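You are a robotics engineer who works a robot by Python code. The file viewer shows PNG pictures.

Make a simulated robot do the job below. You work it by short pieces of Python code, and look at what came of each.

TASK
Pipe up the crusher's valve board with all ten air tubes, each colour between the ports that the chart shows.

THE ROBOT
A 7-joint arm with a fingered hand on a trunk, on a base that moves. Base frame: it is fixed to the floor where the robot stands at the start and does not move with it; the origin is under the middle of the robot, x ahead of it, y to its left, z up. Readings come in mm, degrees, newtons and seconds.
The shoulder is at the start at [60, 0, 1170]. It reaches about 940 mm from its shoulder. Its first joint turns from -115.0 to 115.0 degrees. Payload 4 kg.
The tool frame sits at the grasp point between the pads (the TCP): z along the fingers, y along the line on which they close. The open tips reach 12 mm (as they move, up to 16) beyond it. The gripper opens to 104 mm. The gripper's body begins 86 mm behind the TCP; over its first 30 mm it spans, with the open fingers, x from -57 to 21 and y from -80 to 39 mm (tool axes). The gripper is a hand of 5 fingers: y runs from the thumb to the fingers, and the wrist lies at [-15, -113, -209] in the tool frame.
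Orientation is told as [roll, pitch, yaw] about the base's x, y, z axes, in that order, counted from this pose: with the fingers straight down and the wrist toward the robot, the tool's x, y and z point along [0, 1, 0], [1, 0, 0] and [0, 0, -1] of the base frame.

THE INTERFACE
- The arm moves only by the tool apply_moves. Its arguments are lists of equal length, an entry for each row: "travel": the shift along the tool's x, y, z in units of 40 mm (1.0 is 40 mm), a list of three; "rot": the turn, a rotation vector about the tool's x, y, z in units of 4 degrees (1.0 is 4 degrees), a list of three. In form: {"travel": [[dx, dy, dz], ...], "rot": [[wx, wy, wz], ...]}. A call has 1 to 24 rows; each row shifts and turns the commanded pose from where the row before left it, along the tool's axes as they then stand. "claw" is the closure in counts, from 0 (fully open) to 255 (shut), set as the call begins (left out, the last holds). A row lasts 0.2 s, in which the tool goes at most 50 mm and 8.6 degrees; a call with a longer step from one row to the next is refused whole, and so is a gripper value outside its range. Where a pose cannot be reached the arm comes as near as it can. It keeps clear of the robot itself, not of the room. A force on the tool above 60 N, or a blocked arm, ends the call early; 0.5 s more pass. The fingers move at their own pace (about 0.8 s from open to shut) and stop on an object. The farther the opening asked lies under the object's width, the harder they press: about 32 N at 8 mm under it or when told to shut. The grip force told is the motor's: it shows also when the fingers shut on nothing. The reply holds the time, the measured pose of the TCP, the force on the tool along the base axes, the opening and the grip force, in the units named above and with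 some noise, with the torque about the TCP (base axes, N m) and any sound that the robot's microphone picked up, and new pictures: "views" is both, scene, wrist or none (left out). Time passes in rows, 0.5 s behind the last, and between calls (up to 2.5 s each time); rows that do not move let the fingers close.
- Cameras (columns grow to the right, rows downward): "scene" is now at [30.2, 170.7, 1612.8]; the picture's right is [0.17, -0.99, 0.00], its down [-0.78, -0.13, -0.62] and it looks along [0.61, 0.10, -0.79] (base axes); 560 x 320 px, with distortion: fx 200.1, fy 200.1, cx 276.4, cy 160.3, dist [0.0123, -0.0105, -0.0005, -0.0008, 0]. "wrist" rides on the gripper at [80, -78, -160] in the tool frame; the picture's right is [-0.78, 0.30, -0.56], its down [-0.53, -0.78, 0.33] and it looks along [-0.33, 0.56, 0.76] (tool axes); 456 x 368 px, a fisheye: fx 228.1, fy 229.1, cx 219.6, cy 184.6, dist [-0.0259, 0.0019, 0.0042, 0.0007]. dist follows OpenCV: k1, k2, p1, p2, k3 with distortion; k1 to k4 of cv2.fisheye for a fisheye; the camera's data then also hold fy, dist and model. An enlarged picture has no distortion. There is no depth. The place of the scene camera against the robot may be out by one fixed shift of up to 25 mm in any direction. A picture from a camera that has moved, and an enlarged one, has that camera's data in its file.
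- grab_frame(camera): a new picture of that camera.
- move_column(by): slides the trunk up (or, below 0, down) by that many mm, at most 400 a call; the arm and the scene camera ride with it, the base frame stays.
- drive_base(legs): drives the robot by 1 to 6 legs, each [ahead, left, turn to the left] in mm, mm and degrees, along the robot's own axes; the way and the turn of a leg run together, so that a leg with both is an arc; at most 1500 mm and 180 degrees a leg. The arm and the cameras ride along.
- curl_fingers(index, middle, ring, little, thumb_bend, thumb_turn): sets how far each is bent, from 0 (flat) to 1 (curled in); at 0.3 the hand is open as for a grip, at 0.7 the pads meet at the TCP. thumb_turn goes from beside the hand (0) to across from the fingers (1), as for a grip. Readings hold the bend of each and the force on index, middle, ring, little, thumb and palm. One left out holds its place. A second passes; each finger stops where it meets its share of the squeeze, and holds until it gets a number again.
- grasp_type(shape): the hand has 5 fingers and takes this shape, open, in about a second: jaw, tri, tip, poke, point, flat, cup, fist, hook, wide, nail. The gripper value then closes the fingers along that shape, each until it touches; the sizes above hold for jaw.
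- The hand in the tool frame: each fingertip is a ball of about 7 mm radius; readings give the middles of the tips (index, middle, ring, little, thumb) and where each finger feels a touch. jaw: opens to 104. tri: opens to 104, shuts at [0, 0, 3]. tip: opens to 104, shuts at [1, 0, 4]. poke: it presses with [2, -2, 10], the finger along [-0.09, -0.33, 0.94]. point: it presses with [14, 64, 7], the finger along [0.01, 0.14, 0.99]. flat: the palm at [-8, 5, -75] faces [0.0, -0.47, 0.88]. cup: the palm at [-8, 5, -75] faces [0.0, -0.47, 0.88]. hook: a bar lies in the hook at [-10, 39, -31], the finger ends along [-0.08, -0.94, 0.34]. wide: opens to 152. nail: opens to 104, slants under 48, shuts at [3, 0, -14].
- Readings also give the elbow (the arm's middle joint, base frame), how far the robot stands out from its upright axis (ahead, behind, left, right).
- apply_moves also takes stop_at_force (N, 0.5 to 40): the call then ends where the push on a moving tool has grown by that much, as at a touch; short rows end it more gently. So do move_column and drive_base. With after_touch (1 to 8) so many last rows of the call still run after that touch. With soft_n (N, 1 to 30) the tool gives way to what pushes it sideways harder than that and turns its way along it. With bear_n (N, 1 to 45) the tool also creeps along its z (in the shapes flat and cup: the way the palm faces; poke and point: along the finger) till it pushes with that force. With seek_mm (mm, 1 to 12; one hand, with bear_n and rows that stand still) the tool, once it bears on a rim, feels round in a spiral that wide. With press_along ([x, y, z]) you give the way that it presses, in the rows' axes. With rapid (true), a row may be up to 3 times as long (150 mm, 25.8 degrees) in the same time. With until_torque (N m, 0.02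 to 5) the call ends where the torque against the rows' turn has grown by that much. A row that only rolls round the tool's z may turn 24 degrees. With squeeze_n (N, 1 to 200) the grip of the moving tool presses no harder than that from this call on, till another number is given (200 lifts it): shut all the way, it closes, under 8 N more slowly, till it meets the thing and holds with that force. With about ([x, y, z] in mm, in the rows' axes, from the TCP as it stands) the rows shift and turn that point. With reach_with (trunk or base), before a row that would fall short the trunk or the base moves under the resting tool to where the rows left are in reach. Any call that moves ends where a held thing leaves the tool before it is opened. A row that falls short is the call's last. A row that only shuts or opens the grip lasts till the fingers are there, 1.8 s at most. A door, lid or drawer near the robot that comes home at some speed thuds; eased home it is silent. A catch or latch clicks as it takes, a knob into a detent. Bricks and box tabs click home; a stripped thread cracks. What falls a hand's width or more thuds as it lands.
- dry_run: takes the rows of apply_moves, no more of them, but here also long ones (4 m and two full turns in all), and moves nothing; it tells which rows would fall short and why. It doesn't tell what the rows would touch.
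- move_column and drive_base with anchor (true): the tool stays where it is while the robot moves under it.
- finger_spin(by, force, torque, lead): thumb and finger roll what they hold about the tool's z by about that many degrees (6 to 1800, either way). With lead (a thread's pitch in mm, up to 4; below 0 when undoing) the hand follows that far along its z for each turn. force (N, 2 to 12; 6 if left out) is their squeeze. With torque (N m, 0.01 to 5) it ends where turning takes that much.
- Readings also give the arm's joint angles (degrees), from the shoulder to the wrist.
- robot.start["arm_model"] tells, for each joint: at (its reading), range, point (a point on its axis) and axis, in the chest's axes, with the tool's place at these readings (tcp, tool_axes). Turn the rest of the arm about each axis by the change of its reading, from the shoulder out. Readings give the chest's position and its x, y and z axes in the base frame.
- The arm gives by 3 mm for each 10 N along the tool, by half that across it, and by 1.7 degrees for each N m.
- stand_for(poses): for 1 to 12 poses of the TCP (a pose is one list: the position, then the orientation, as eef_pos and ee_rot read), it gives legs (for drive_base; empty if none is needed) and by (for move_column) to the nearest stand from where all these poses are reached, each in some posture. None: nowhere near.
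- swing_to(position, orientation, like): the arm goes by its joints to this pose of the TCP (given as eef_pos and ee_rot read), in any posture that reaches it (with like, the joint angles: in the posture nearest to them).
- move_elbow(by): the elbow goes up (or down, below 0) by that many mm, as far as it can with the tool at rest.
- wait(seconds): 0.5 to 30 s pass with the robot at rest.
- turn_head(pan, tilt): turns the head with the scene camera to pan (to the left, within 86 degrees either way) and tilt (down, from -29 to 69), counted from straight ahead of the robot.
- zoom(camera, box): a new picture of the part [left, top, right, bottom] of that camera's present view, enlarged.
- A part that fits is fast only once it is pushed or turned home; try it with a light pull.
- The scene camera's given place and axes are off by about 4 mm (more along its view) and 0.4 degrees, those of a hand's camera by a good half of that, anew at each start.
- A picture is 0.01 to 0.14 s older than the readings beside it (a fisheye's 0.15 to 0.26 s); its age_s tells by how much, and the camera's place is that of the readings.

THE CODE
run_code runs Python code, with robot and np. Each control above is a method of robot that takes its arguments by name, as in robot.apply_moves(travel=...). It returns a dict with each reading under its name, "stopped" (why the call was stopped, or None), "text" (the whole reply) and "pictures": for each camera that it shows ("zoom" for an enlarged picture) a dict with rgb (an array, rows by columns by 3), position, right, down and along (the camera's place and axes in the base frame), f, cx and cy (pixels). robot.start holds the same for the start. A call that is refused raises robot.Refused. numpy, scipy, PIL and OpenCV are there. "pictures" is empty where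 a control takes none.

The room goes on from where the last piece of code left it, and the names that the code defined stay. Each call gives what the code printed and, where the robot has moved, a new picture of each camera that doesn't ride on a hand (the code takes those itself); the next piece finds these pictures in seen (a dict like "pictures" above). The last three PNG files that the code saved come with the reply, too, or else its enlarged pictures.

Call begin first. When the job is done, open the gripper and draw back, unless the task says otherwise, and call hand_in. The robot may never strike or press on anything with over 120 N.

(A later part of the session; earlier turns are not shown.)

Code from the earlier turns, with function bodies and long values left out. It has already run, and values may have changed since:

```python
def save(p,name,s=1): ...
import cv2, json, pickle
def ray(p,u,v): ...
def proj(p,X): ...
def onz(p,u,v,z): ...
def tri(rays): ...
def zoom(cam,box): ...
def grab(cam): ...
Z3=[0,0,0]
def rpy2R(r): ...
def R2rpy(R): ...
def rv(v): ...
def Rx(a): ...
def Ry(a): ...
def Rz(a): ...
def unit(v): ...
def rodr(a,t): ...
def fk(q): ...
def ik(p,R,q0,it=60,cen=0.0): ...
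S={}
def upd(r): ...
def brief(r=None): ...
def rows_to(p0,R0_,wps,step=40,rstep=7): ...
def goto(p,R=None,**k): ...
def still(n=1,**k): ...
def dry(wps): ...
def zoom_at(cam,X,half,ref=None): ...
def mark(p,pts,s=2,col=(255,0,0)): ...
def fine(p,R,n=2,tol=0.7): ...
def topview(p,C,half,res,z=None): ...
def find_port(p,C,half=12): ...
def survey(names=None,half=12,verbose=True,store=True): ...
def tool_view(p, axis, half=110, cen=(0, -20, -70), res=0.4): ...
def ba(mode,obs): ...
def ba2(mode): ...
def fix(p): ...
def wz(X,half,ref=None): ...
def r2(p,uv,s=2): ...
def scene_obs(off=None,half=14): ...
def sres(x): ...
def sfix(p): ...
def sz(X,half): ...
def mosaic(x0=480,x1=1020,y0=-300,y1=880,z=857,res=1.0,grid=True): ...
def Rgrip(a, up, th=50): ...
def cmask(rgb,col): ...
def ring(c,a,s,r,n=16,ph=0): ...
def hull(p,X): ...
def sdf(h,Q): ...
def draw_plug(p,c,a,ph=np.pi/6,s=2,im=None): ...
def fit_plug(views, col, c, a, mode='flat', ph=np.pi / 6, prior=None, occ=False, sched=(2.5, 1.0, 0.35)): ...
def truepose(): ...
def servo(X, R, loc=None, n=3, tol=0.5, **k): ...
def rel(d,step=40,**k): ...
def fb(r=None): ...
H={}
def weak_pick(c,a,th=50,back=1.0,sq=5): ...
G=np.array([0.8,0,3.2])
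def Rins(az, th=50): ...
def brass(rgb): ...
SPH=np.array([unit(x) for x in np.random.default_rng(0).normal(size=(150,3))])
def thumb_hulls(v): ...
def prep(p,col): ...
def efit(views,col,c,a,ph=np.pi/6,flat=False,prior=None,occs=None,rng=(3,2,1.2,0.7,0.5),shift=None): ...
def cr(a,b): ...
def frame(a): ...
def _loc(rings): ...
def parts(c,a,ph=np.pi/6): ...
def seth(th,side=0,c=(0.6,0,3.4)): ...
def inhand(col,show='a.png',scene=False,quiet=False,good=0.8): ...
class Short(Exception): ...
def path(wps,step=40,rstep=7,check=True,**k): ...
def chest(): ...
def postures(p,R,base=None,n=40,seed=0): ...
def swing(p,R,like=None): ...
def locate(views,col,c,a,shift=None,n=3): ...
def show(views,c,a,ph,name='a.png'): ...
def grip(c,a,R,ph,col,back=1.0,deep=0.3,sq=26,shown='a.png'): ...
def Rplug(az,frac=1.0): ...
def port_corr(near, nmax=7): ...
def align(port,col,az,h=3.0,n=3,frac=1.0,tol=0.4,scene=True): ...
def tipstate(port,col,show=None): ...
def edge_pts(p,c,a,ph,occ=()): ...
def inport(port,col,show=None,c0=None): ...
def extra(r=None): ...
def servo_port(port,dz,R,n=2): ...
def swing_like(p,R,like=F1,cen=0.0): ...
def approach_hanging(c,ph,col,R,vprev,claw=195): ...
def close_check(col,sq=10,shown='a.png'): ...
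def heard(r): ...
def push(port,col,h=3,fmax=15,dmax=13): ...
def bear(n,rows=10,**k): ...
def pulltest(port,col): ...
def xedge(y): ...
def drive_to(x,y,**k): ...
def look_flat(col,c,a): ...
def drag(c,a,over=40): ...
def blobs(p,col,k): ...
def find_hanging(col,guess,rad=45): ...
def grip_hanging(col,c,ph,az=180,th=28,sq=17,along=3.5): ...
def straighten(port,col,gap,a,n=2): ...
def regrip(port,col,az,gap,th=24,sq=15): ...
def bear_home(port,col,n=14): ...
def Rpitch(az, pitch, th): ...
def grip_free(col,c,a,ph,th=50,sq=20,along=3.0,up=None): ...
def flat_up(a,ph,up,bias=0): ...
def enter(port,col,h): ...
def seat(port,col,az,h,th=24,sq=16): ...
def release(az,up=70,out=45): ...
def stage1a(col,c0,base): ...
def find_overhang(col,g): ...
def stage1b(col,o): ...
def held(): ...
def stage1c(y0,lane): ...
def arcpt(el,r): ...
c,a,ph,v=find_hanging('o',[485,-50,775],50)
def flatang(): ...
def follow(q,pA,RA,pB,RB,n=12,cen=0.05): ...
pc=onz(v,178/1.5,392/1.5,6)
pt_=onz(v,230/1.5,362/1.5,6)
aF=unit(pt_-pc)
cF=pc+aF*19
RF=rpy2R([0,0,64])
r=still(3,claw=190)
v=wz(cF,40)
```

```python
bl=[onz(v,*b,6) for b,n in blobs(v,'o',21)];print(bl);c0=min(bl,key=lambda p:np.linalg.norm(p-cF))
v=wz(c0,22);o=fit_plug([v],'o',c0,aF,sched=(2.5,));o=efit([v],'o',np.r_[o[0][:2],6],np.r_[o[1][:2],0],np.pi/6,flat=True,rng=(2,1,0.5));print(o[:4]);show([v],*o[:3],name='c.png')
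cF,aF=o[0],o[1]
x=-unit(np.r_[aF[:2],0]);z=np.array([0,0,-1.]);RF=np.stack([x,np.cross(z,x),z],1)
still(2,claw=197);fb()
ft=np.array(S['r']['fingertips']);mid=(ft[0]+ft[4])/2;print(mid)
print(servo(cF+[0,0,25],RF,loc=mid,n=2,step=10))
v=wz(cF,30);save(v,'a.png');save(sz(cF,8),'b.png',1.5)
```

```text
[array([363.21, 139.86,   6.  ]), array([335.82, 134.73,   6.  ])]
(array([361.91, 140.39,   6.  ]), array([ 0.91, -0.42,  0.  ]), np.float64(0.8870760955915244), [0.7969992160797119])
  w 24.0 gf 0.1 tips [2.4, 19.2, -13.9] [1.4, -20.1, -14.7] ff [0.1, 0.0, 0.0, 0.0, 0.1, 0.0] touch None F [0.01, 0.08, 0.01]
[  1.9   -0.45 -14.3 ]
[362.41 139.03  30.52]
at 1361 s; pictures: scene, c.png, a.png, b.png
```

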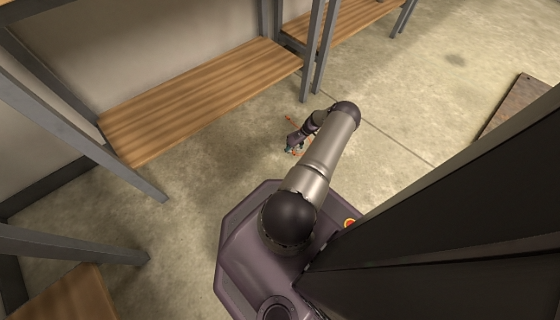

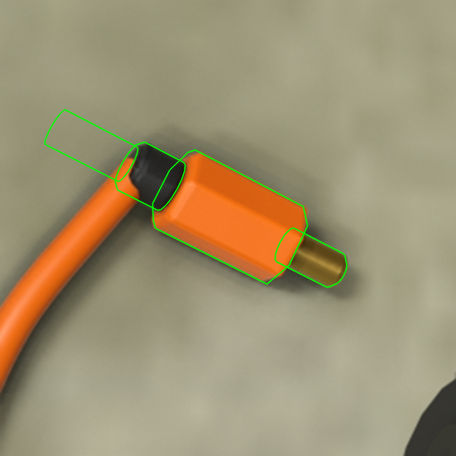

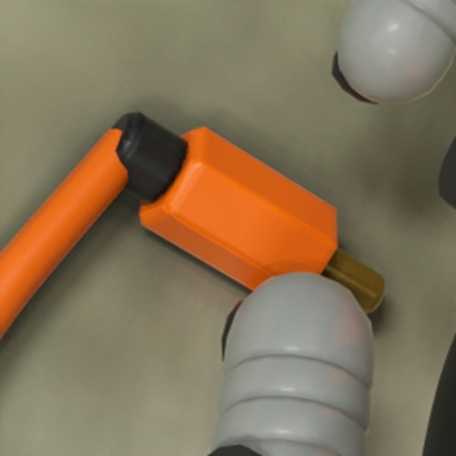

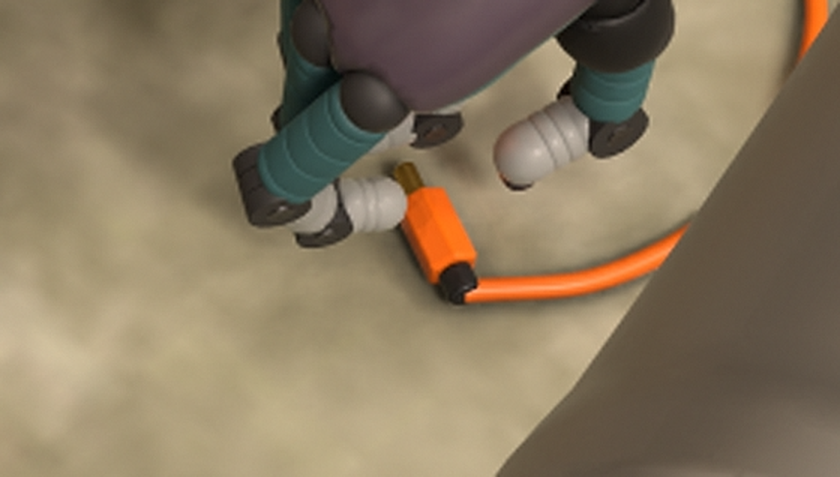

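```python
print(servo(np.r_[cF[:2],13.5],RF,loc=mid,n=2,step=5),S['r']['mean force'])
r=upd(robot.apply_moves(travel=[Z3]*8,rot=[Z3]*8,bear_n=3));fb();p,Rt=truepose();print(p+Rt@mid,extra())
r=upd(robot.apply_moves(travel=[Z3]*8,rot=[Z3]*8,bear_n=3,claw=255,squeeze_n=5));fb();p,Rt=truepose();print(p+Rt@mid,extra())
save(wz(cF,30),'a.png')
r=upd(robot.apply_moves(travel=[[0,0,-0.2]]*2+[Z3],rot=[Z3]*3));fb();print(extra())
save(wz(cF+[0,0,14],30),'c.png');save(sz(cF,8),'b.png',1.5)
```

```text
[362.33 140.7   13.78] [-0.14, -0.3, 0.26]
  w 24.4 gf 0.1 tips [2.4, 19.2, -13.9] [1.4, -20.1, -14.7] ff [2.8, 0.1, 0.0, 0.0, 0.9, 0.0] touch [[6.0, 14.7, -6.9], None, None, None, [2.3, -20.0, -6.8]] F [-0.11, 0.22, 0.56]
[362.36 139.65   6.64] []
  w 8.2 gf 5.1 tips [4.5, 8.7, -13.8] [3.0, -15.4, -14.5] ff [6.7, 0.0, 0.0, 0.1, 6.8, 0.0] touch [[5.3, 6.1, -12.3], None, None, None, [3.1, -9.5, -13.3]] F [1.09, 1.02, 3.38]
[363.25 139.36   7.42] []
  w 7.9 gf 4.8 tips [4.1, 9.8, -13.0] [3.0, -15.4, -14.5] ff [4.9, 0.0, 0.1, 0.1, 4.6, 0.0] touch [[4.4, 3.2, -11.7], None, None, None, [2.7, -10.1, -11.5]] F [-0.4, -0.6, 0.4]
[]
at 1368 s; pictures: scene, a.png, c.png, b.png
```

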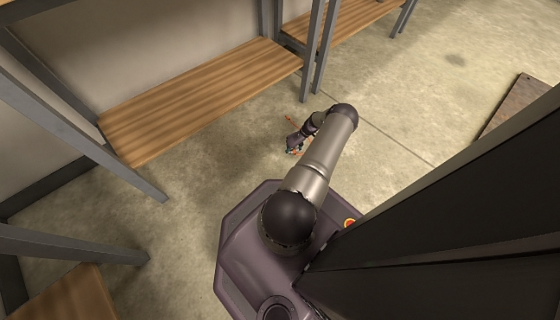

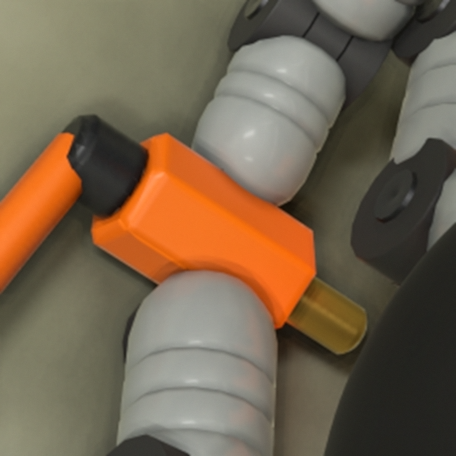

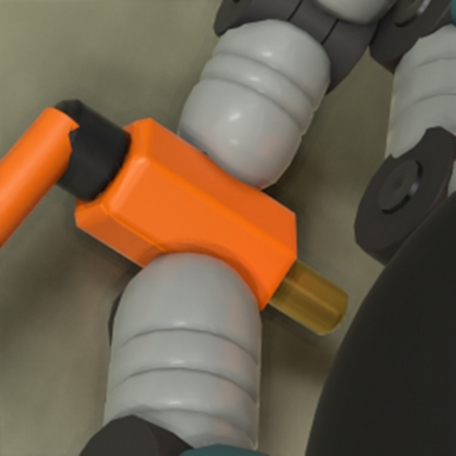

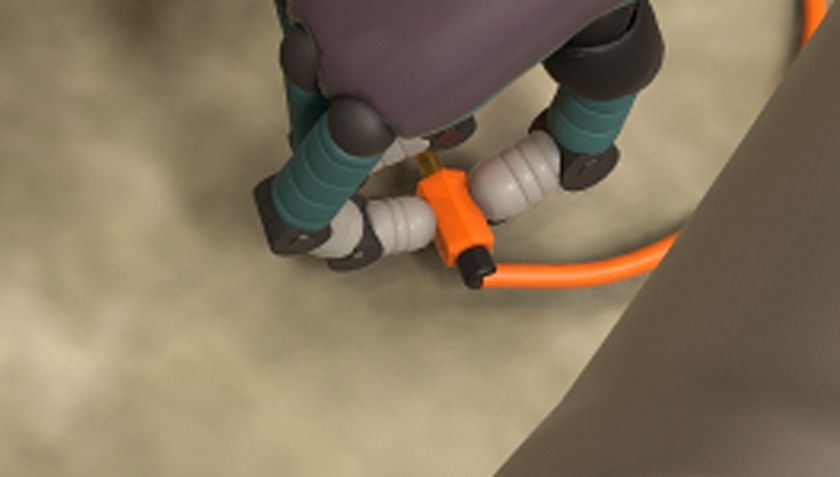

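```python
still(2,squeeze_n=8);fb()
G_tip=G.copy();print(G)
def seth_nail(th):
    ft=np.array(S['r']['fingertips']);mid=(ft[0]+ft[4])/2;t=np.radians(th);H.update(c=mid.copy(),a=np.array([np.sin(t),0,np.cos(t)]))
seth_nail(-90);H['ph']=0.5;inhand('o','a.png',good=0.3)
path([(S['p']+[0,0,60],S['R']),([375,110,250],S['R'])],step=10);fb();assert held()
r=upd(robot.move_column(by=250));fb();brief();save(grab('wrist'),'w.png',1.5)
```

```text
w 5.2 gf 8.3 tips [4.8, 8.2, -13.3] [4.3, -14.1, -15.1] ff [8.8, 0.0, 0.1, 0.0, 8.2, 0.0] touch [[1.5, 2.5, -9.3], None, None, None, [1.3, -9.2, -10.1]] F [-0.2, 0.0, -0.3]
[0.8 0.  3.2]
inhand c [ 6.85 -3.73 -9.72] theta -81.5 side 4.9 along -1.7 off -4.8 world a [ 0.93 -0.34 -0.15] tip [376.6  132.91  13.12] q 0.65
  w 4.2 gf 8.3 tips [4.3, 7.9, -12.8] [2.0, -14.8, -14.2] ff [8.5, 0.1, 0.0, 0.0, 8.1, 0.1] touch [[1.3, 3.6, -8.7], None, None, None, [4.0, -8.4, -10.1]] F [0.2, 0.2, -1.3]
  w 4.2 gf 7.4 tips [4.3, 7.9, -12.8] [2.0, -14.8, -14.2] ff [8.5, 0.0, 0.1, 0.0, 8.2, 0.0] touch [[1.6, 3.0, -9.7], None, None, None, [4.7, -9.1, -10.3]] F [0.1, 0.4, -0.2]
t 1379.1 p [372.9, 107.8, 499.4] rot [0.3, -0.2, 65.1] F [0.1, 0.4, -0.2] w 4.2 q [78.4, 67.2, 29.1, 63.0, 2.6, 76.4, -126.8]
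at 1379 s; pictures: scene, a.png, w.png
```

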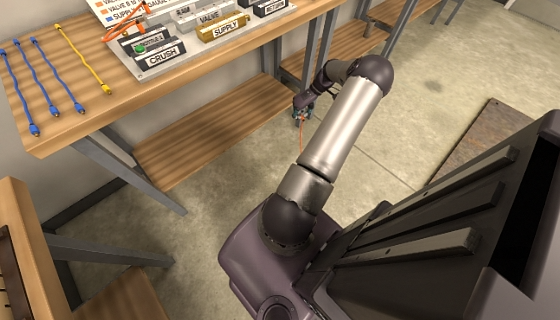

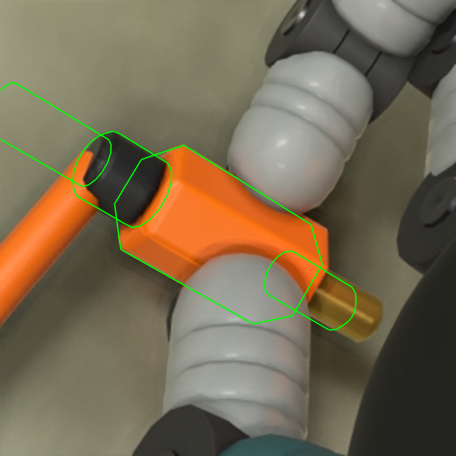

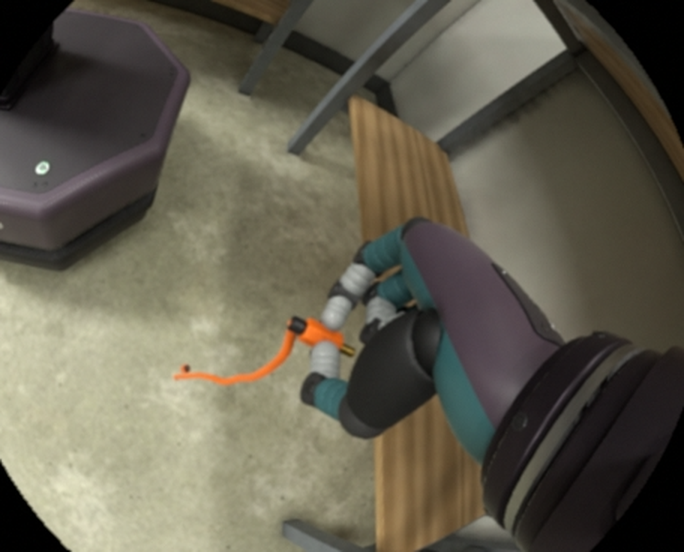

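```python
r=upd(robot.move_column(by=400));r=upd(robot.move_column(by=1330-chest()[0][2]));fb();brief();assert held()
r=upd(robot.turn_head(pan=0,tilt=55))
drive_to(20,400);fb();brief()
r=upd(robot.drive_base(legs=[[0,-250,0]],anchor=True));fb();brief();print(extra())
R9=rpy2R([0,0,80])
wps=[([420,-35,1270],R9),([800,-35,1270],R9),([790,-35,1200],R9),([700,-35,1080],R9),([580,-35,950],R9),([480,-35,890],R9)]
print(dry(wps));save(grab('wrist'),'w.png',1.5)
```

```text
w 4.3 gf 7.5 tips [5.0, 8.3, -13.0] [2.5, -13.8, -14.6] ff [9.2, 0.0, 0.0, 0.0, 9.1, 0.1] touch [[3.2, 2.6, -8.7], None, None, None, [4.3, -9.1, -9.7]] F [0.2, 0.3, 0.6]
t 1389.8 p [374.7, 107.7, 1065.1] rot [0.3, -0.2, 65.1] F [0.2, 0.3, 0.6] w 4.3 q [78.5, 67.5, 29.4, 63.0, 2.3, 76.2, -126.8]
  w 4.3 gf 8.4 tips [5.0, 8.3, -13.0] [2.5, -13.8, -14.6] ff [9.2, 0.0, 0.0, 0.0, 9.0, 0.0] touch [[2.8, 3.1, -8.5], None, None, None, [3.4, -9.3, -9.7]] F [-0.2, 1.0, 0.8]
t 1393.1 p [378.5, -21.0, 1065.7] rot [0.3, -0.3, 65.3] F [-0.2, 1.0, 0.8] w 4.3 q [78.6, 67.5, 29.4, 62.9, 2.3, 76.3, -126.7]
  w 4.3 gf 7.8 tips [5.0, 8.3, -13.0] [2.5, -13.8, -14.6] ff [9.5, 0.0, 0.0, 0.1, 9.2, 0.1] touch [[3.4, 2.5, -8.8], None, None, None, [4.5, -8.8, -9.6]] F [0.1, -0.1, -0.1]
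t 1398.8 p [377.6, -17.1, 1066.0] rot [0.3, -0.2, 65.3] F [0.1, -0.1, -0.1] w 4.3 q [77.8, 49.9, 37.6, 112.0, 9.1, 41.0, -120.2]
[]
would fall short: row 10, 11, 12, 13, 14, 15 (row 10: joint 4 at its end (1 is at the shoulder); short by 46.0 mm and 0.0 degrees; another posture of the arm reaches the last pose; with reach_with the robot looks for a place from which the rows are in reach)
fingertips at the last pose, as now bent (base frame): [[477.0, -26.0, 904.0], [488.0, -38.0, 949.0], [504.0, -43.0, 956.0], [515.0, -47.0, 961.0], [475.0, -48.0, 906.0]]
at 1399 s; pictures: scene, w.png
```

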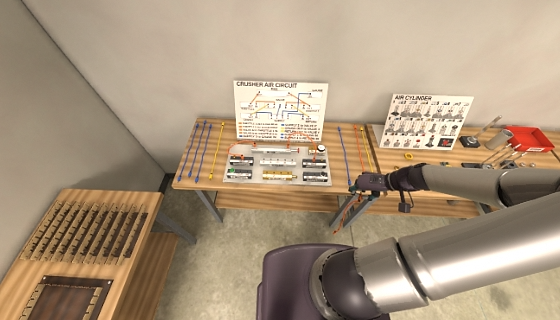

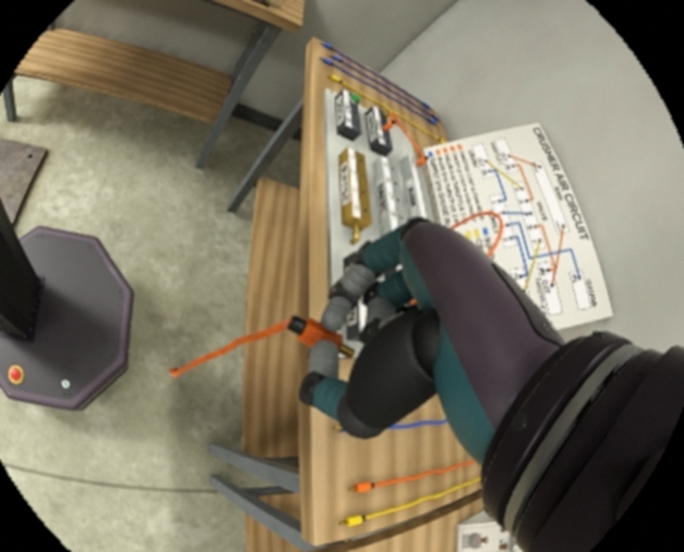

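```python
r=upd(robot.drive_base(legs=[[40,-70,0]],anchor=True));brief()
R9=rpy2R([0,0,70])
wps=[([430,-35,1150],R9),([440,-35,1275],R9),([790,-35,1275],R9)]
print(dry(wps+[([700,-35,1080],R9),([580,-35,950],R9),([470,-35,880],R9)]))
path(wps,step=13,rstep=4);upd(robot.wait(seconds=2));fb();brief()
save(grab('wrist'),'w.png',1.5)
```

```text
t 1403.6 p [377.8, -15.4, 1066.0] rot [0.2, -0.2, 65.3] F [0.1, -0.3, 0.2] w 4.6 q [80.5, 46.5, 41.5, 126.7, 11.2, 30.2, -121.0]
every row is in reach
fingertips at the last pose, as now bent (base frame): [[469.0, -25.0, 894.0], [476.0, -39.0, 939.0], [491.0, -47.0, 946.0], [502.0, -52.0, 951.0], [463.0, -47.0, 895.0]]
  w 4.6 gf 8.1 tips [3.5, 8.0, -13.4] [2.3, -14.6, -15.1] ff [10.4, 0.0, 0.1, 0.0, 10.9, 0.0] touch [[1.8, 3.1, -9.0], None, None, None, [2.3, -8.9, -9.4]] F [-0.16, -0.08, -0.41]
t 1416.3 p [790.2, -34.7, 1273.1] rot [-0.2, 0.2, 70.1] F [-0.16, -0.08, -0.41] w 4.6 q [20.6, 76.6, 37.9, 1.8, -0.3, 99.0, -82.5]
at 1416 s; pictures: scene, w.png
```

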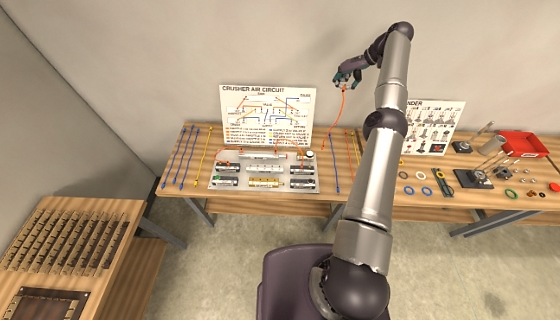

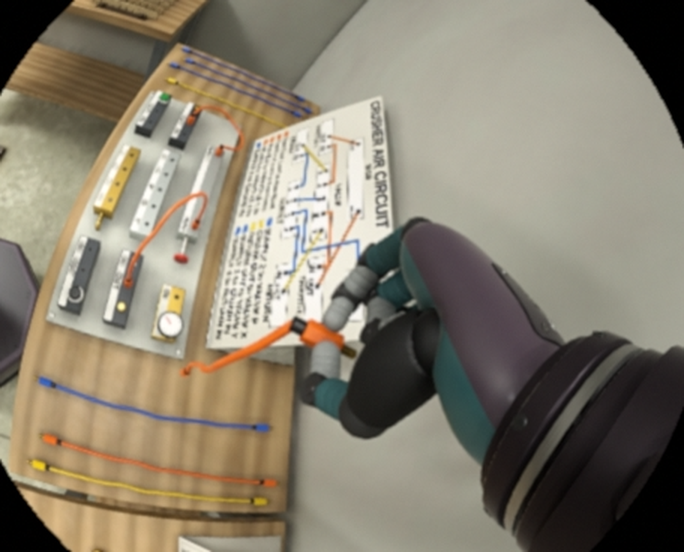

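```python
path([([785,-42,1225],R9),([700,-42,1130],R9),([590,-40,1000],R9),([500,-40,905],R9),([468,-40,868],R9)],step=10,rstep=4);still(2);fb();brief()
save(sz([640,-45,850],50),'a.png',1.6);save(grab('wrist'),'w.png',1.5)
```

```text
w 4.7 gf 8.6 tips [3.5, 8.0, -13.4] [2.3, -14.6, -15.1] ff [10.1, 0.0, 0.0, 0.0, 11.0, 0.0] touch [[0.7, 2.2, -9.6], None, None, None, [1.6, -8.9, -9.9]] F [0.16, -0.4, 0.33]
t 1430.5 p [467.6, -38.9, 870.6] rot [0.2, -0.2, 70.1] F [0.16, -0.4, 0.33] w 4.7 q [65.2, 83.1, 33.1, 94.9, -6.0, 26.8, -117.8]
at 1431 s; pictures: scene, a.png, w.png
```

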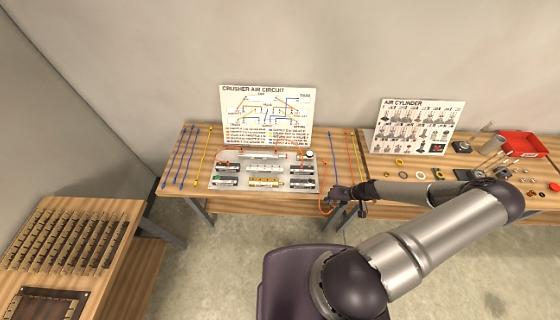

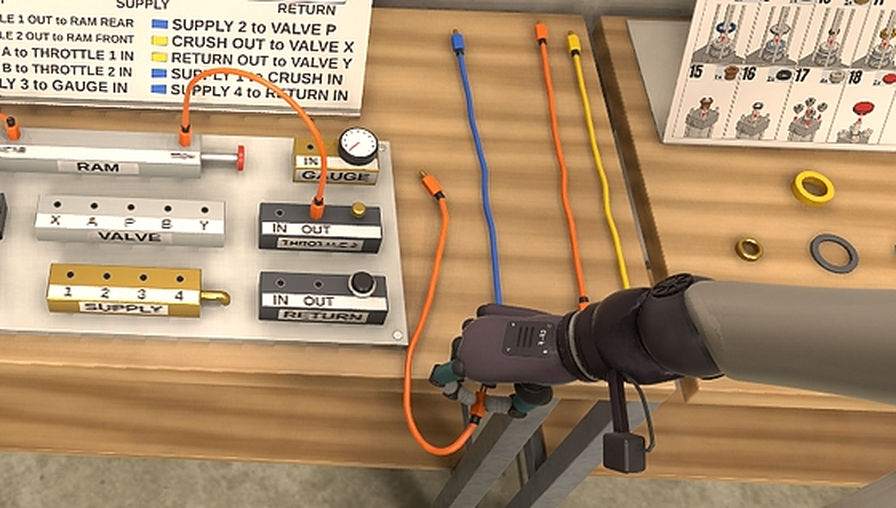

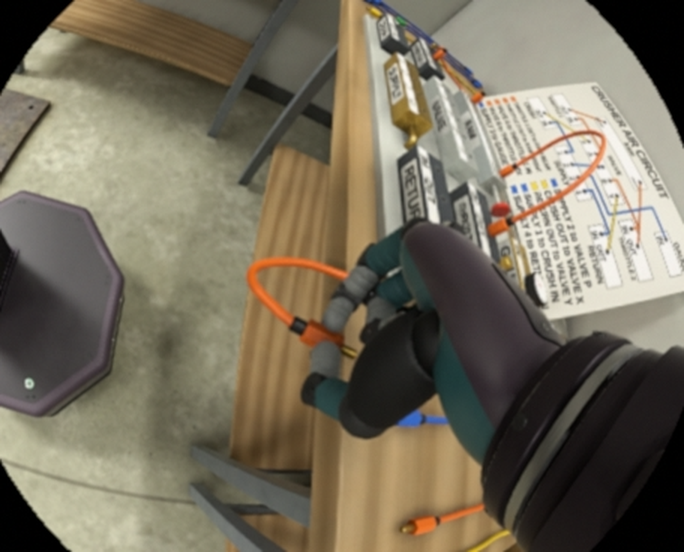

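```python
w=fix(grab('wrist'));s0=sz([640,-45,850],50)
print(tri([ray(w,250/1.5,283/1.5),ray(s0,432/1.6,449/1.6)]))
fp=onz(s0,432/1.6,186/1.6,856);print(fp)
save(sz(fp,10),'a.png',1.3);save(wz(S['p']+[-30,10,10],70),'b.png',1.3);save(sz(S['p']+[-30,10,10],20),'c.png',1.3)
```

```text
(array([431.97,  -1.51, 840.36]), [1.261363379764635, 1.2613633797648638])
[722.59 -38.12 856.  ]
at 1431 s; pictures: a.png, b.png, c.png
```

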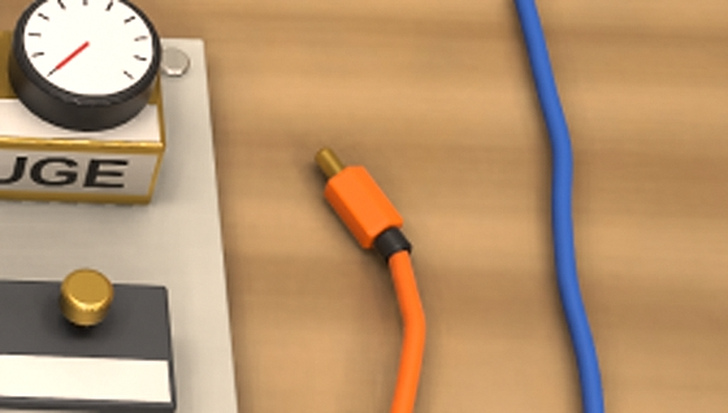

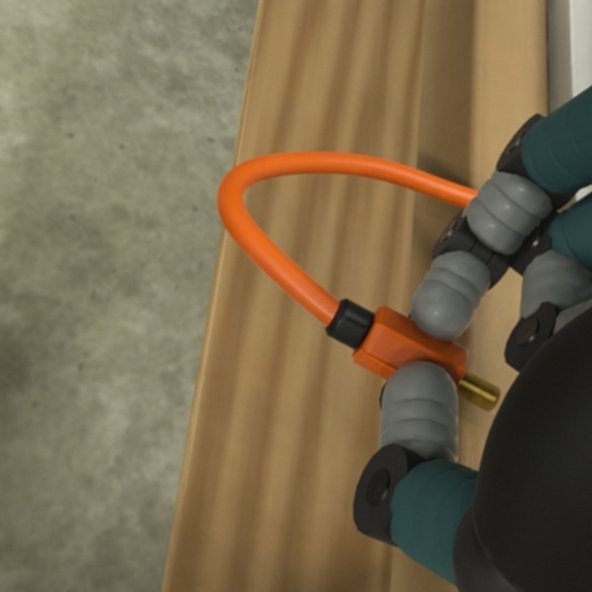

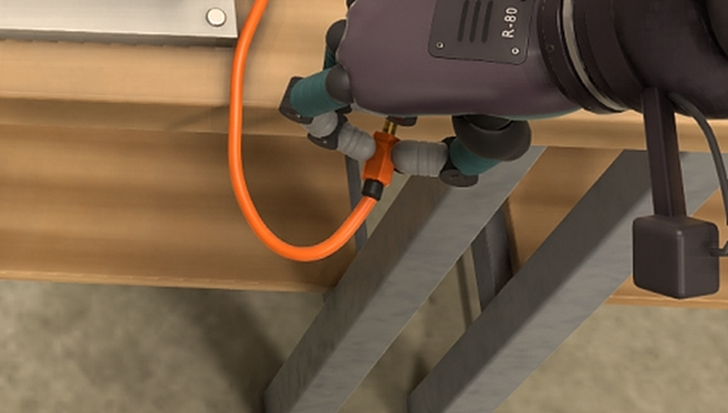

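```python
path([([480,-40,950],R9),([560,-40,1100],R9),([680,-40,1270],R9)],step=12);fb();assert held()
r=upd(robot.drive_base(legs=[[110,-20,0]],anchor=True));brief()
wps=[([885,-45,1270],R9)];wp2=[([882,-45,1225],R9),([800,-45,1190],R9),([690,-43,1130],R9),([570,-42,1020],R9),([505,-40,920],R9),([482,-40,866],R9)]
print(dry(wps+wp2))
path(wps,step=10);upd(robot.wait(seconds=3))
path(wp2,step=9);still(2);fb();brief()
save(sz([640,-45,850],55),'a.png',1.6)
```

```text
w 4.7 gf 8.2 tips [3.5, 8.0, -13.4] [2.3, -14.6, -15.1] ff [10.4, 0.0, 0.1, 0.0, 10.5, 0.0] touch [[1.1, 2.6, -9.1], None, None, None, [2.7, -8.9, -9.1]] F [0.5, 0.8, -0.7]
t 1442.5 p [677.5, -41.2, 1270.6] rot [0.1, 0.2, 69.7] F [0.0, 0.6, -0.9] w 4.7 q [62.0, 37.7, 50.8, 88.8, 9.5, 64.1, -92.0]
every row is in reach
fingertips at the last pose, as now bent (base frame): [[482.0, -31.0, 878.0], [489.0, -45.0, 923.0], [504.0, -53.0, 930.0], [515.0, -58.0, 935.0], [476.0, -52.0, 880.0]]
  w 4.7 gf 7.7 tips [3.5, 8.0, -13.4] [2.3, -14.6, -15.1] ff [10.0, 0.0, 0.0, 0.0, 10.9, 0.1] touch [[0.7, 3.0, -8.4], None, None, None, [1.0, -9.0, -10.4]] F [-0.03, -0.61, 0.51]
t 1466.6 p [483.5, -41.6, 868.2] rot [-0.1, -0.5, 70.2] F [-0.03, -0.61, 0.51] w 4.7 q [75.2, 82.9, 30.0, 108.4, -11.5, 18.5, -122.0]
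at 1467 s; pictures: scene, a.png
```

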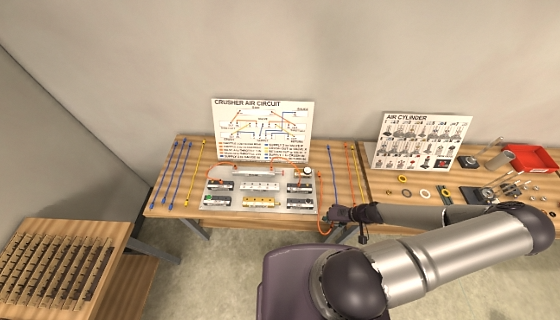

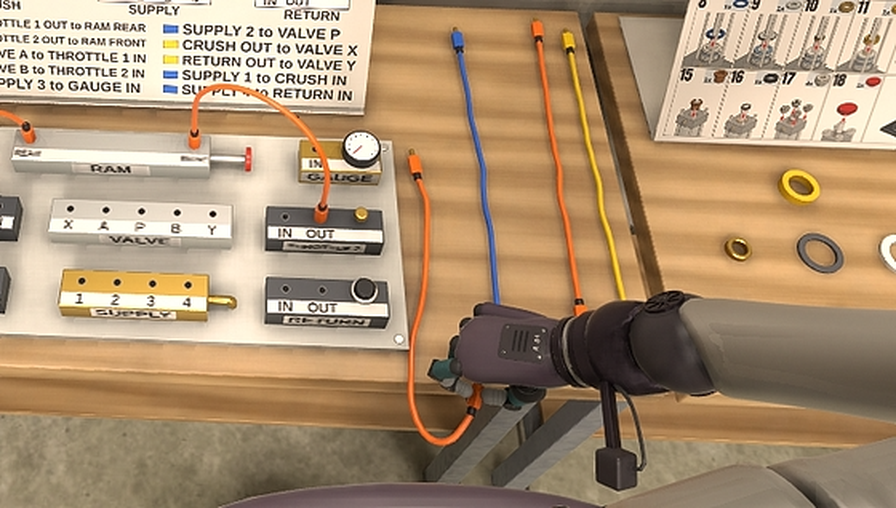

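```python
path([([495,-40,950],R9),([570,-40,1100],R9),([700,-40,1270],R9)],step=12);fb();assert held();brief()
for yw in (-45,-70,-90):
    Ry=rpy2R([0,0,yw])
    w1=[([720,-40,1270],rpy2R([0,0,0])),([740,-40,1270],Ry),([870,-45,1270],Ry)];w2=[([865,-45,1225],Ry),([690,-43,1100],Ry),([560,-42,980],Ry),([470,-40,866],Ry)]
    print(yw,dry(w1+w2).split('\n')[0])
```

```text
w 4.7 gf 8.3 tips [3.5, 8.0, -13.4] [2.3, -14.6, -15.1] ff [10.3, 0.0, 0.0, 0.0, 10.3, 0.0] touch [[1.8, 3.0, -8.3], None, None, None, [2.6, -9.2, -10.8]] F [0.4, -0.7, -0.1]
t 1475.4 p [699.8, -37.8, 1267.8] rot [-0.1, 0.0, 70.3] F [0.4, -0.7, -0.1] w 4.7 q [59.8, 41.2, 52.1, 85.0, 6.3, 64.2, -89.4]
-45 every row is in reach
-70 every row is in reach
-90 every row is in reach
at 1476 s; pictures: scene
```

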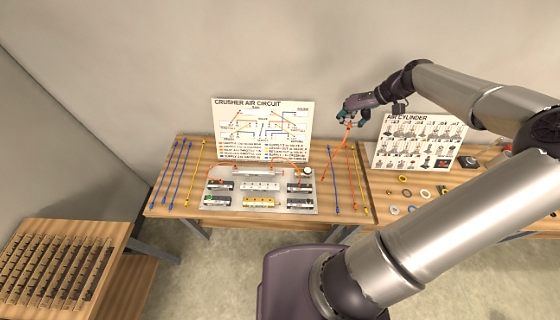

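```python
Ry=rpy2R([0,0,-80])
path([([720,-40,1270],rpy2R([0,0,0])),([740,-42,1270],Ry),([865,-48,1270],Ry)],step=10,rstep=6);upd(robot.wait(seconds=2));fb();brief();assert held()
path([([860,-48,1222],Ry),([800,-46,1200],Ry),([690,-44,1150],Ry),([590,-42,1065],Ry),([520,-40,960],Ry),([485,-40,890],Ry),([456,-40,848],Ry)],step=10);still(2);fb();brief()
save(sz([640,-45,850],55),'a.png',1.6);save(grab('wrist'),'w.png',1.5)
```

```text
w 4.6 gf 7.8 tips [3.5, 8.0, -13.4] [2.3, -14.6, -15.1] ff [9.6, 0.0, 0.0, 0.0, 9.7, 0.0] touch [[2.1, 3.4, -8.7], None, None, None, [2.7, -9.2, -9.9]] F [-0.18, -0.04, -0.38]
t 1488.3 p [862.7, -45.9, 1270.7] rot [-0.1, -0.3, -80.2] F [-0.18, -0.04, -0.38] w 4.6 q [-10.4, 49.7, -23.1, 56.1, -20.2, 68.5, 82.7]
  w 4.0 gf 7.7 tips [4.7, 7.2, -13.1] [1.8, -13.8, -14.6] ff [9.7, 0.1, 0.0, 0.1, 8.6, 0.0] touch [[0.6, 1.5, -7.9], None, None, None, [2.7, -9.0, -11.9]] F [0.3, -0.3, 0.15]
t 1504.3 p [456.4, -39.6, 848.7] rot [-0.1, 0.2, -80.2] F [0.3, -0.3, 0.15] w 4.0 q [-51.5, 98.5, -31.3, 123.1, -12.0, -17.4, 140.3]
at 1504 s; pictures: scene, a.png, w.png
```

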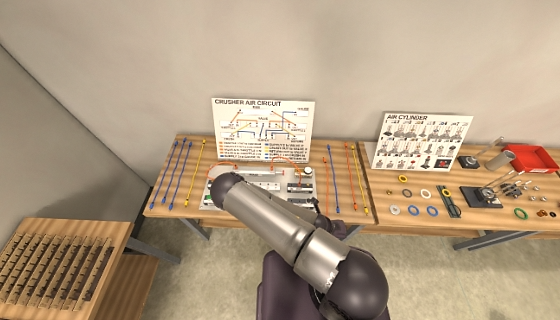

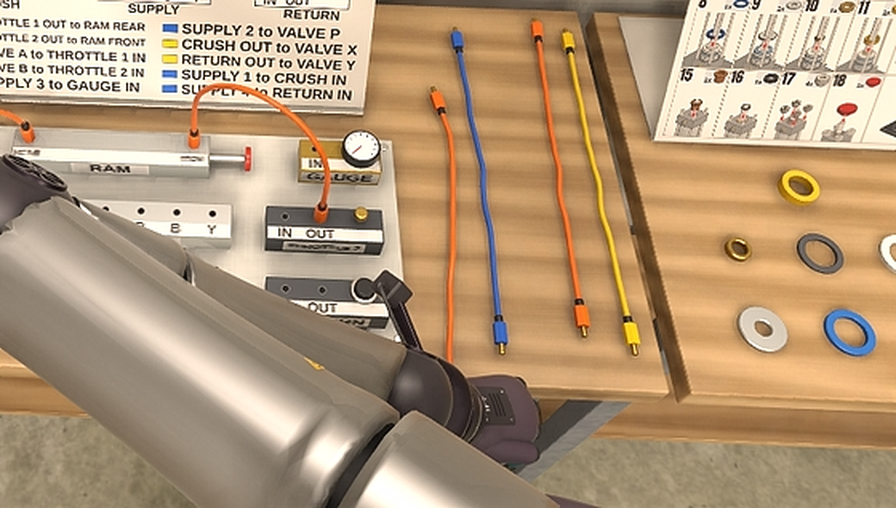

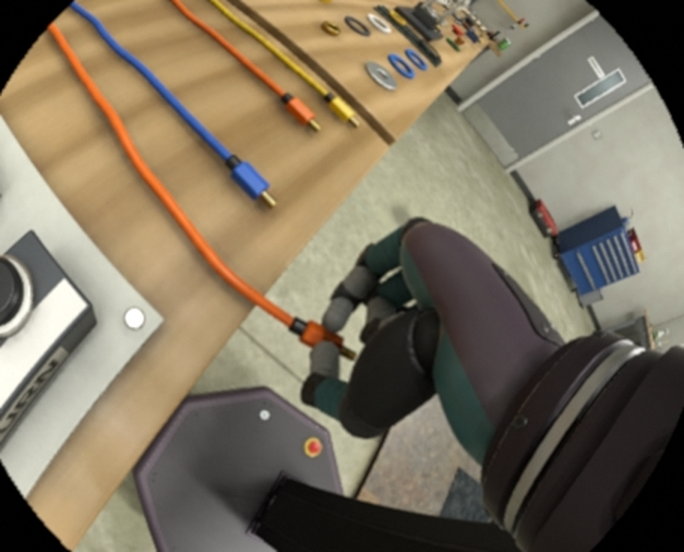

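```python
rel([2,0,-8],step=4);still(4,claw=185);path([(S['p']+[-15,0,40],S['R']),([430,-40,1060],S['R'])],step=20)
drive_to(10,-10);path([([470,-60,1080],S['R'])],step=30)
swing_like([470,-60,1080],Rins(180,32));brief()
r=upd(robot.move_column(by=1395-chest()[0][2]))
path([([425,-20,955],Rins(180,32))],step=30);upd(robot.wait(seconds=1));brief()
c,a,ph,v=find_hanging('o',[475,-40,830],40);print(c,a,ph)
```

```text
t 1518.4 p [470.2, -60.1, 1079.8] rot [-32.0, 0.1, 90.0] F [0.1, 0.9, 0.6] w 28.3 q [38.6, 42.2, 12.0, 119.7, -106.1, -40.9, -18.3]
t 1522.6 p [423.0, -20.4, 953.6] rot [-31.9, 0.1, 89.9] F [-0.07, 0.04, -0.01] w 28.3 q [40.9, 76.9, 13.7, 113.7, -78.3, -34.7, -63.2]
Traceback (most recent call last):
  File "code156", line 6, in <module>
    c,a,ph,v=find_hanging('o',[475,-40,830],40);print(c,a,ph)
             ~~~~~~~~~~~~^^^^^^^^^^^^^^^^^^^^^^
  File "code89", line 17, in find_hanging
    save(np.hstack([v['rgb'],cv2.resize(s_['rgb'],(803,456))]),'a.png');raise Exception('not found %s'%(best,))
                                                                        ^^^^^^^^^^^^^^^^^^^^^^^^^^^^^^^^^^^^^^^
Exception: not found None
at 1523 s; pictures: scene, a.png
```

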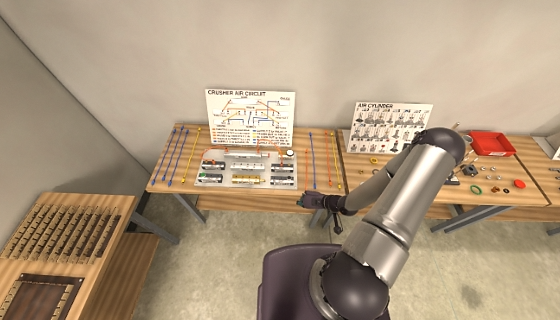

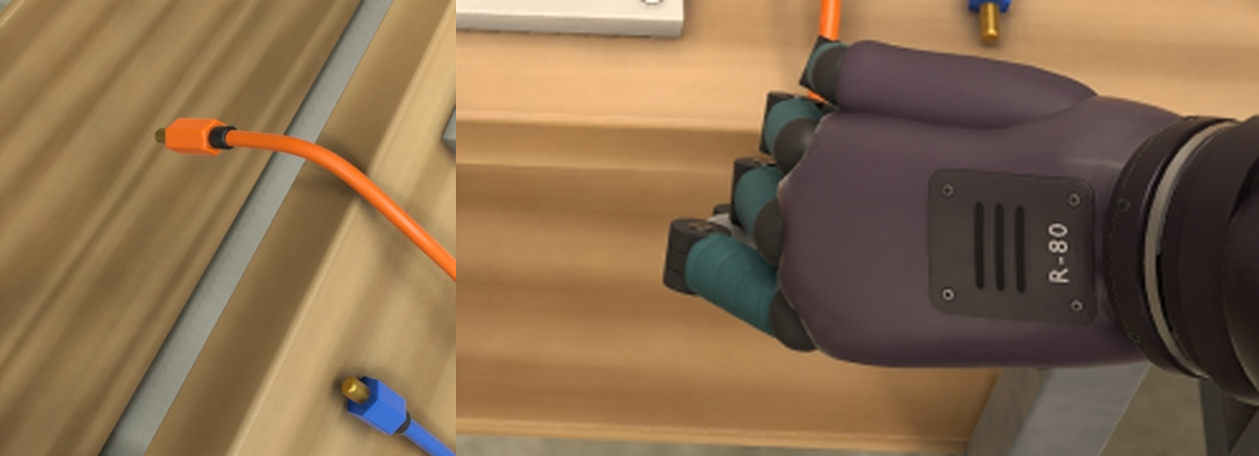

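```python
path([([420,-85,935],Rins(180,32))],step=30);still(1)
c,a,ph,v=find_hanging('o',[465,-30,780],50);print(S['r']['clock'],c,a,ph)
save(sz([660,-45,850],55),'a.png',1.3)
upd(robot.wait(seconds=1))
c,a,ph,v=find_hanging('o',c,30);print(S['r']['clock'],c,a,ph)
```

```text
plug c [477.54 -23.2  779.43] a [ 0.03 -0.08 -1.  ] q [0.96 0.93] shift [-0.    0.   -0.77 -0.04]
1524.2 [477.54 -23.2  779.43] [ 0.03 -0.08 -1.  ] 0.6714892841893323
plug c [477.51 -23.24 779.38] a [ 0.03 -0.08 -1.  ] q [0.96 0.91] shift [-0.    0.   -0.78 -0.1 ]
1525.2 [477.51 -23.24 779.38] [ 0.03 -0.08 -1.  ] 0.6692602824689281
at 1525 s; pictures: scene, a.png, c.png
```

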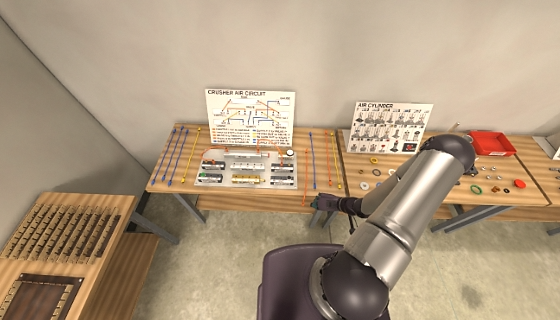

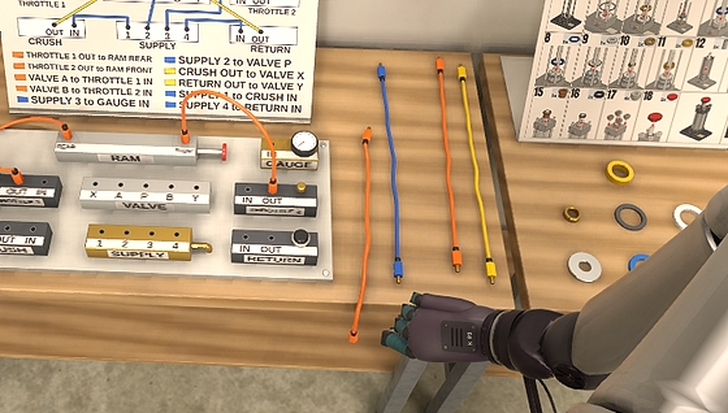

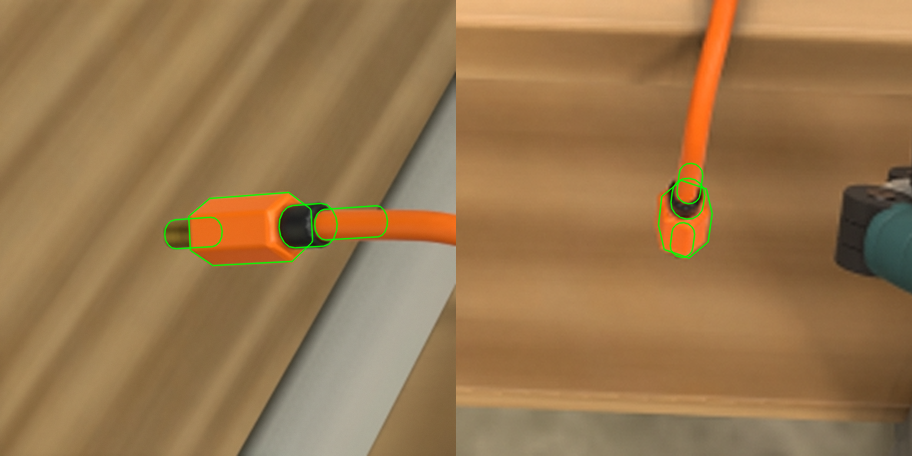

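```python
thumb_hulls_tip=thumb_hulls
def thumb_hulls(v):
    if S['r']['shape']!='nail': return thumb_hulls_tip(v)
    ft=np.array(S['r']['fingertips'])[4];p,R=v['p'],v['R'];out=[]
    ch=[(ft,8.3),(ft+[0,-24,-11],11),(np.array([5,-42,-58.]),14),(np.array([10,-35,-90.]),17)]
    for (c1,r1),(c2,r2) in zip(ch[:-1],ch[1:]): out.append(hull(v,p+np.vstack([c1+r1*SPH,c2+r2*SPH])@R.T))
    return out
G_nail=np.array([2.8,-1.0,-14.2]);G=G_nail.copy()
up=flat_up(a,ph,[-1,0,0]);print(up)
Rg=Rgrip(a,up,50);print(R2rpy(Rg))
still(1,claw=190)
path([([410,-40,880],Rg),(c-3*a+up*45+[0,0,10]-Rg@G,Rg)],step=20);still(2)
v=wz(S['p']+S['R']@G,60);im=v['rgb'].copy()
for h in thumb_hulls(v): cv2.polylines(im,[np.round(h).astype(np.int32)],True,(0,255,0),1)
save(im,'a.png',1.5);brief()
```

```text
roll to flats 8
[-0.99 -0.15 -0.02]
[-51.25   4.63  98.37]
t 1528.9 p [447.7, -26.0, 784.9] rot [-51.4, 4.4, 98.4] F [-0.09, -0.03, -0.05] w 27.1 q [39.1, 109.5, 7.5, 79.7, -84.3, -50.4, -80.2]
at 1529 s; pictures: scene, a.png
```

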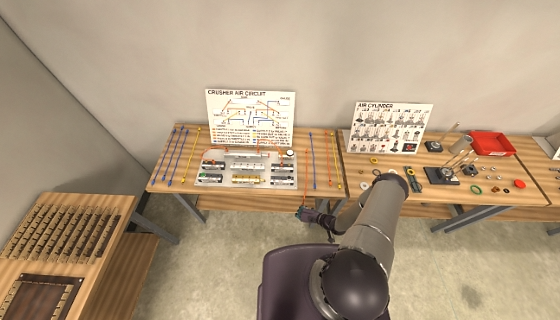

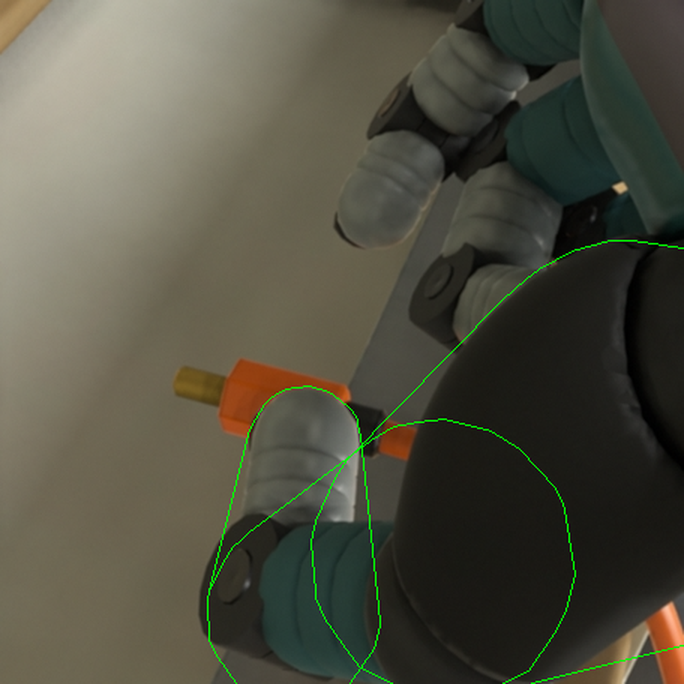

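```python
ok=grip_free('o',c,a,ph,th=50,sq=10,along=3.0,up=up);print(ok)
if ok:
    for sq in (10,14,18,22):
        still(3,squeeze_n=sq);upd(robot.wait(seconds=1.5));fb();inhand('o','c.png')
        if not held():break
```

```text
before closing: plug moved [-1.28 -3.36  0.73] q [0.08923029154539108]
PLUG NOT WHERE EXPECTED
False
at 1535 s; pictures: scene, b.png
```

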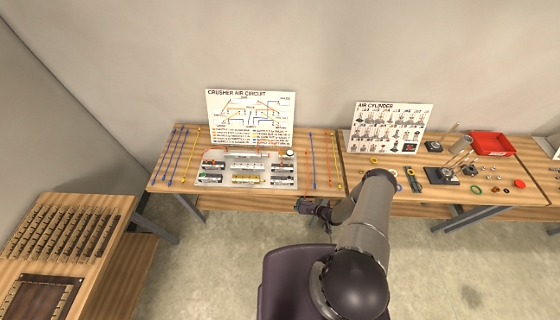

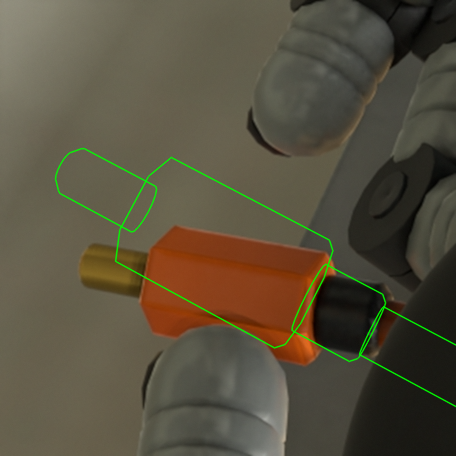

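```python
still(3,claw=214);upd(robot.wait(seconds=1));fb();print(S['r']['bend'],S['r']['fingertips'])
v=wz(c,32);o=efit([v],'o',c,a,ph,occs=[thumb_hulls(v)],prior=lambda cc,aa:(cc-c)/4.0,rng=(6,4,2,1,0.5));print(S['tR'].T@(o[0]-c),o[1],o[3]);show([v],*o[:3],name='b.png')
```

```text
w 16.5 gf 0.1 tips [2.8, 15.7, -13.0] [1.9, -15.4, -14.4] ff [0.1, 0.0, 0.0, 0.0, 0.0, 0.0] touch None F [-0.16, -0.11, -0.22]
[0.72, 0.93, 0.95, 0.96, 0.5, 1.0] [[2.8, 15.7, -13.0], [-8.6, -4.5, -47.6], [-24.8, -7.4, -55.2], [-35.9, -8.1, -61.9], [1.9, -15.4, -14.4]]
[-2.27 -2.53 -0.87] [ 0.14 -0.5  -0.85] [0.13985241949558258]
at 1538 s; pictures: scene, b.png
```

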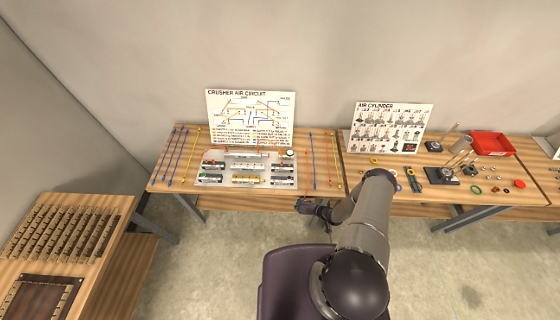

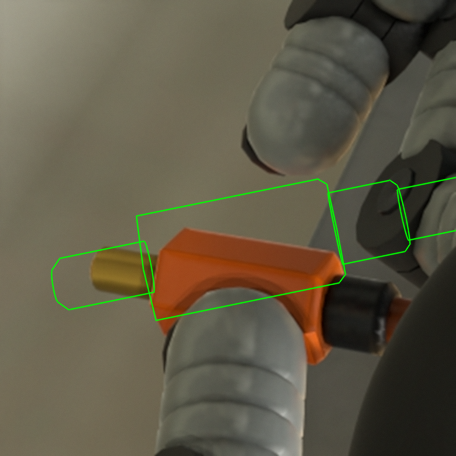

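```python
upd(robot.curl_fingers(middle=1,ring=1,little=1));upd(robot.wait(seconds=1));print(S['r']['shape'],S['r']['bend'],S['r']['fingertips'])
def thumb_hulls(v):
    ft=np.array(S['r']['fingertips'])[4]
    if ft[2]>-6: return thumb_hulls_tip(v)
    p,R=v['p'],v['R'];out=[]
    ch=[(ft,8.3),(ft+[0,-24,-11],11),(np.array([5,-42,-58.]),14),(np.array([10,-35,-90.]),17)]
    for (c1,r1),(c2,r2) in zip(ch[:-1],ch[1:]): out.append(hull(v,p+np.vstack([c1+r1*SPH,c2+r2*SPH])@R.T))
    return out
v=wz(c,32);o=efit([v],'o',c,a,ph,occs=[thumb_hulls(v)],prior=lambda cc,aa:(cc-c)/4.0,rng=(6,4,2,1,0.5));print(S['tR'].T@(o[0]-c),o[1],o[3]);show([v],*o[:3],name='b.png')
save(wz(c+[0,0,20],70),'a.png',1.3)
```

```text
fingers [0.72, 1.0, 1.0, 1.0, 0.5, 1.0] [[2.8, 15.7, -13.0], [-9.1, -6.7, -57.7], [-24.6, -9.1, -61.7], [-35.5, -9.1, -67.7], [1.9, -15.4, -14.4]]
[-7.54 -3.91  6.23] [ 0.14  0.04 -0.99] [0.7788805365562439]
at 1541 s; pictures: scene, b.png, a.png
```

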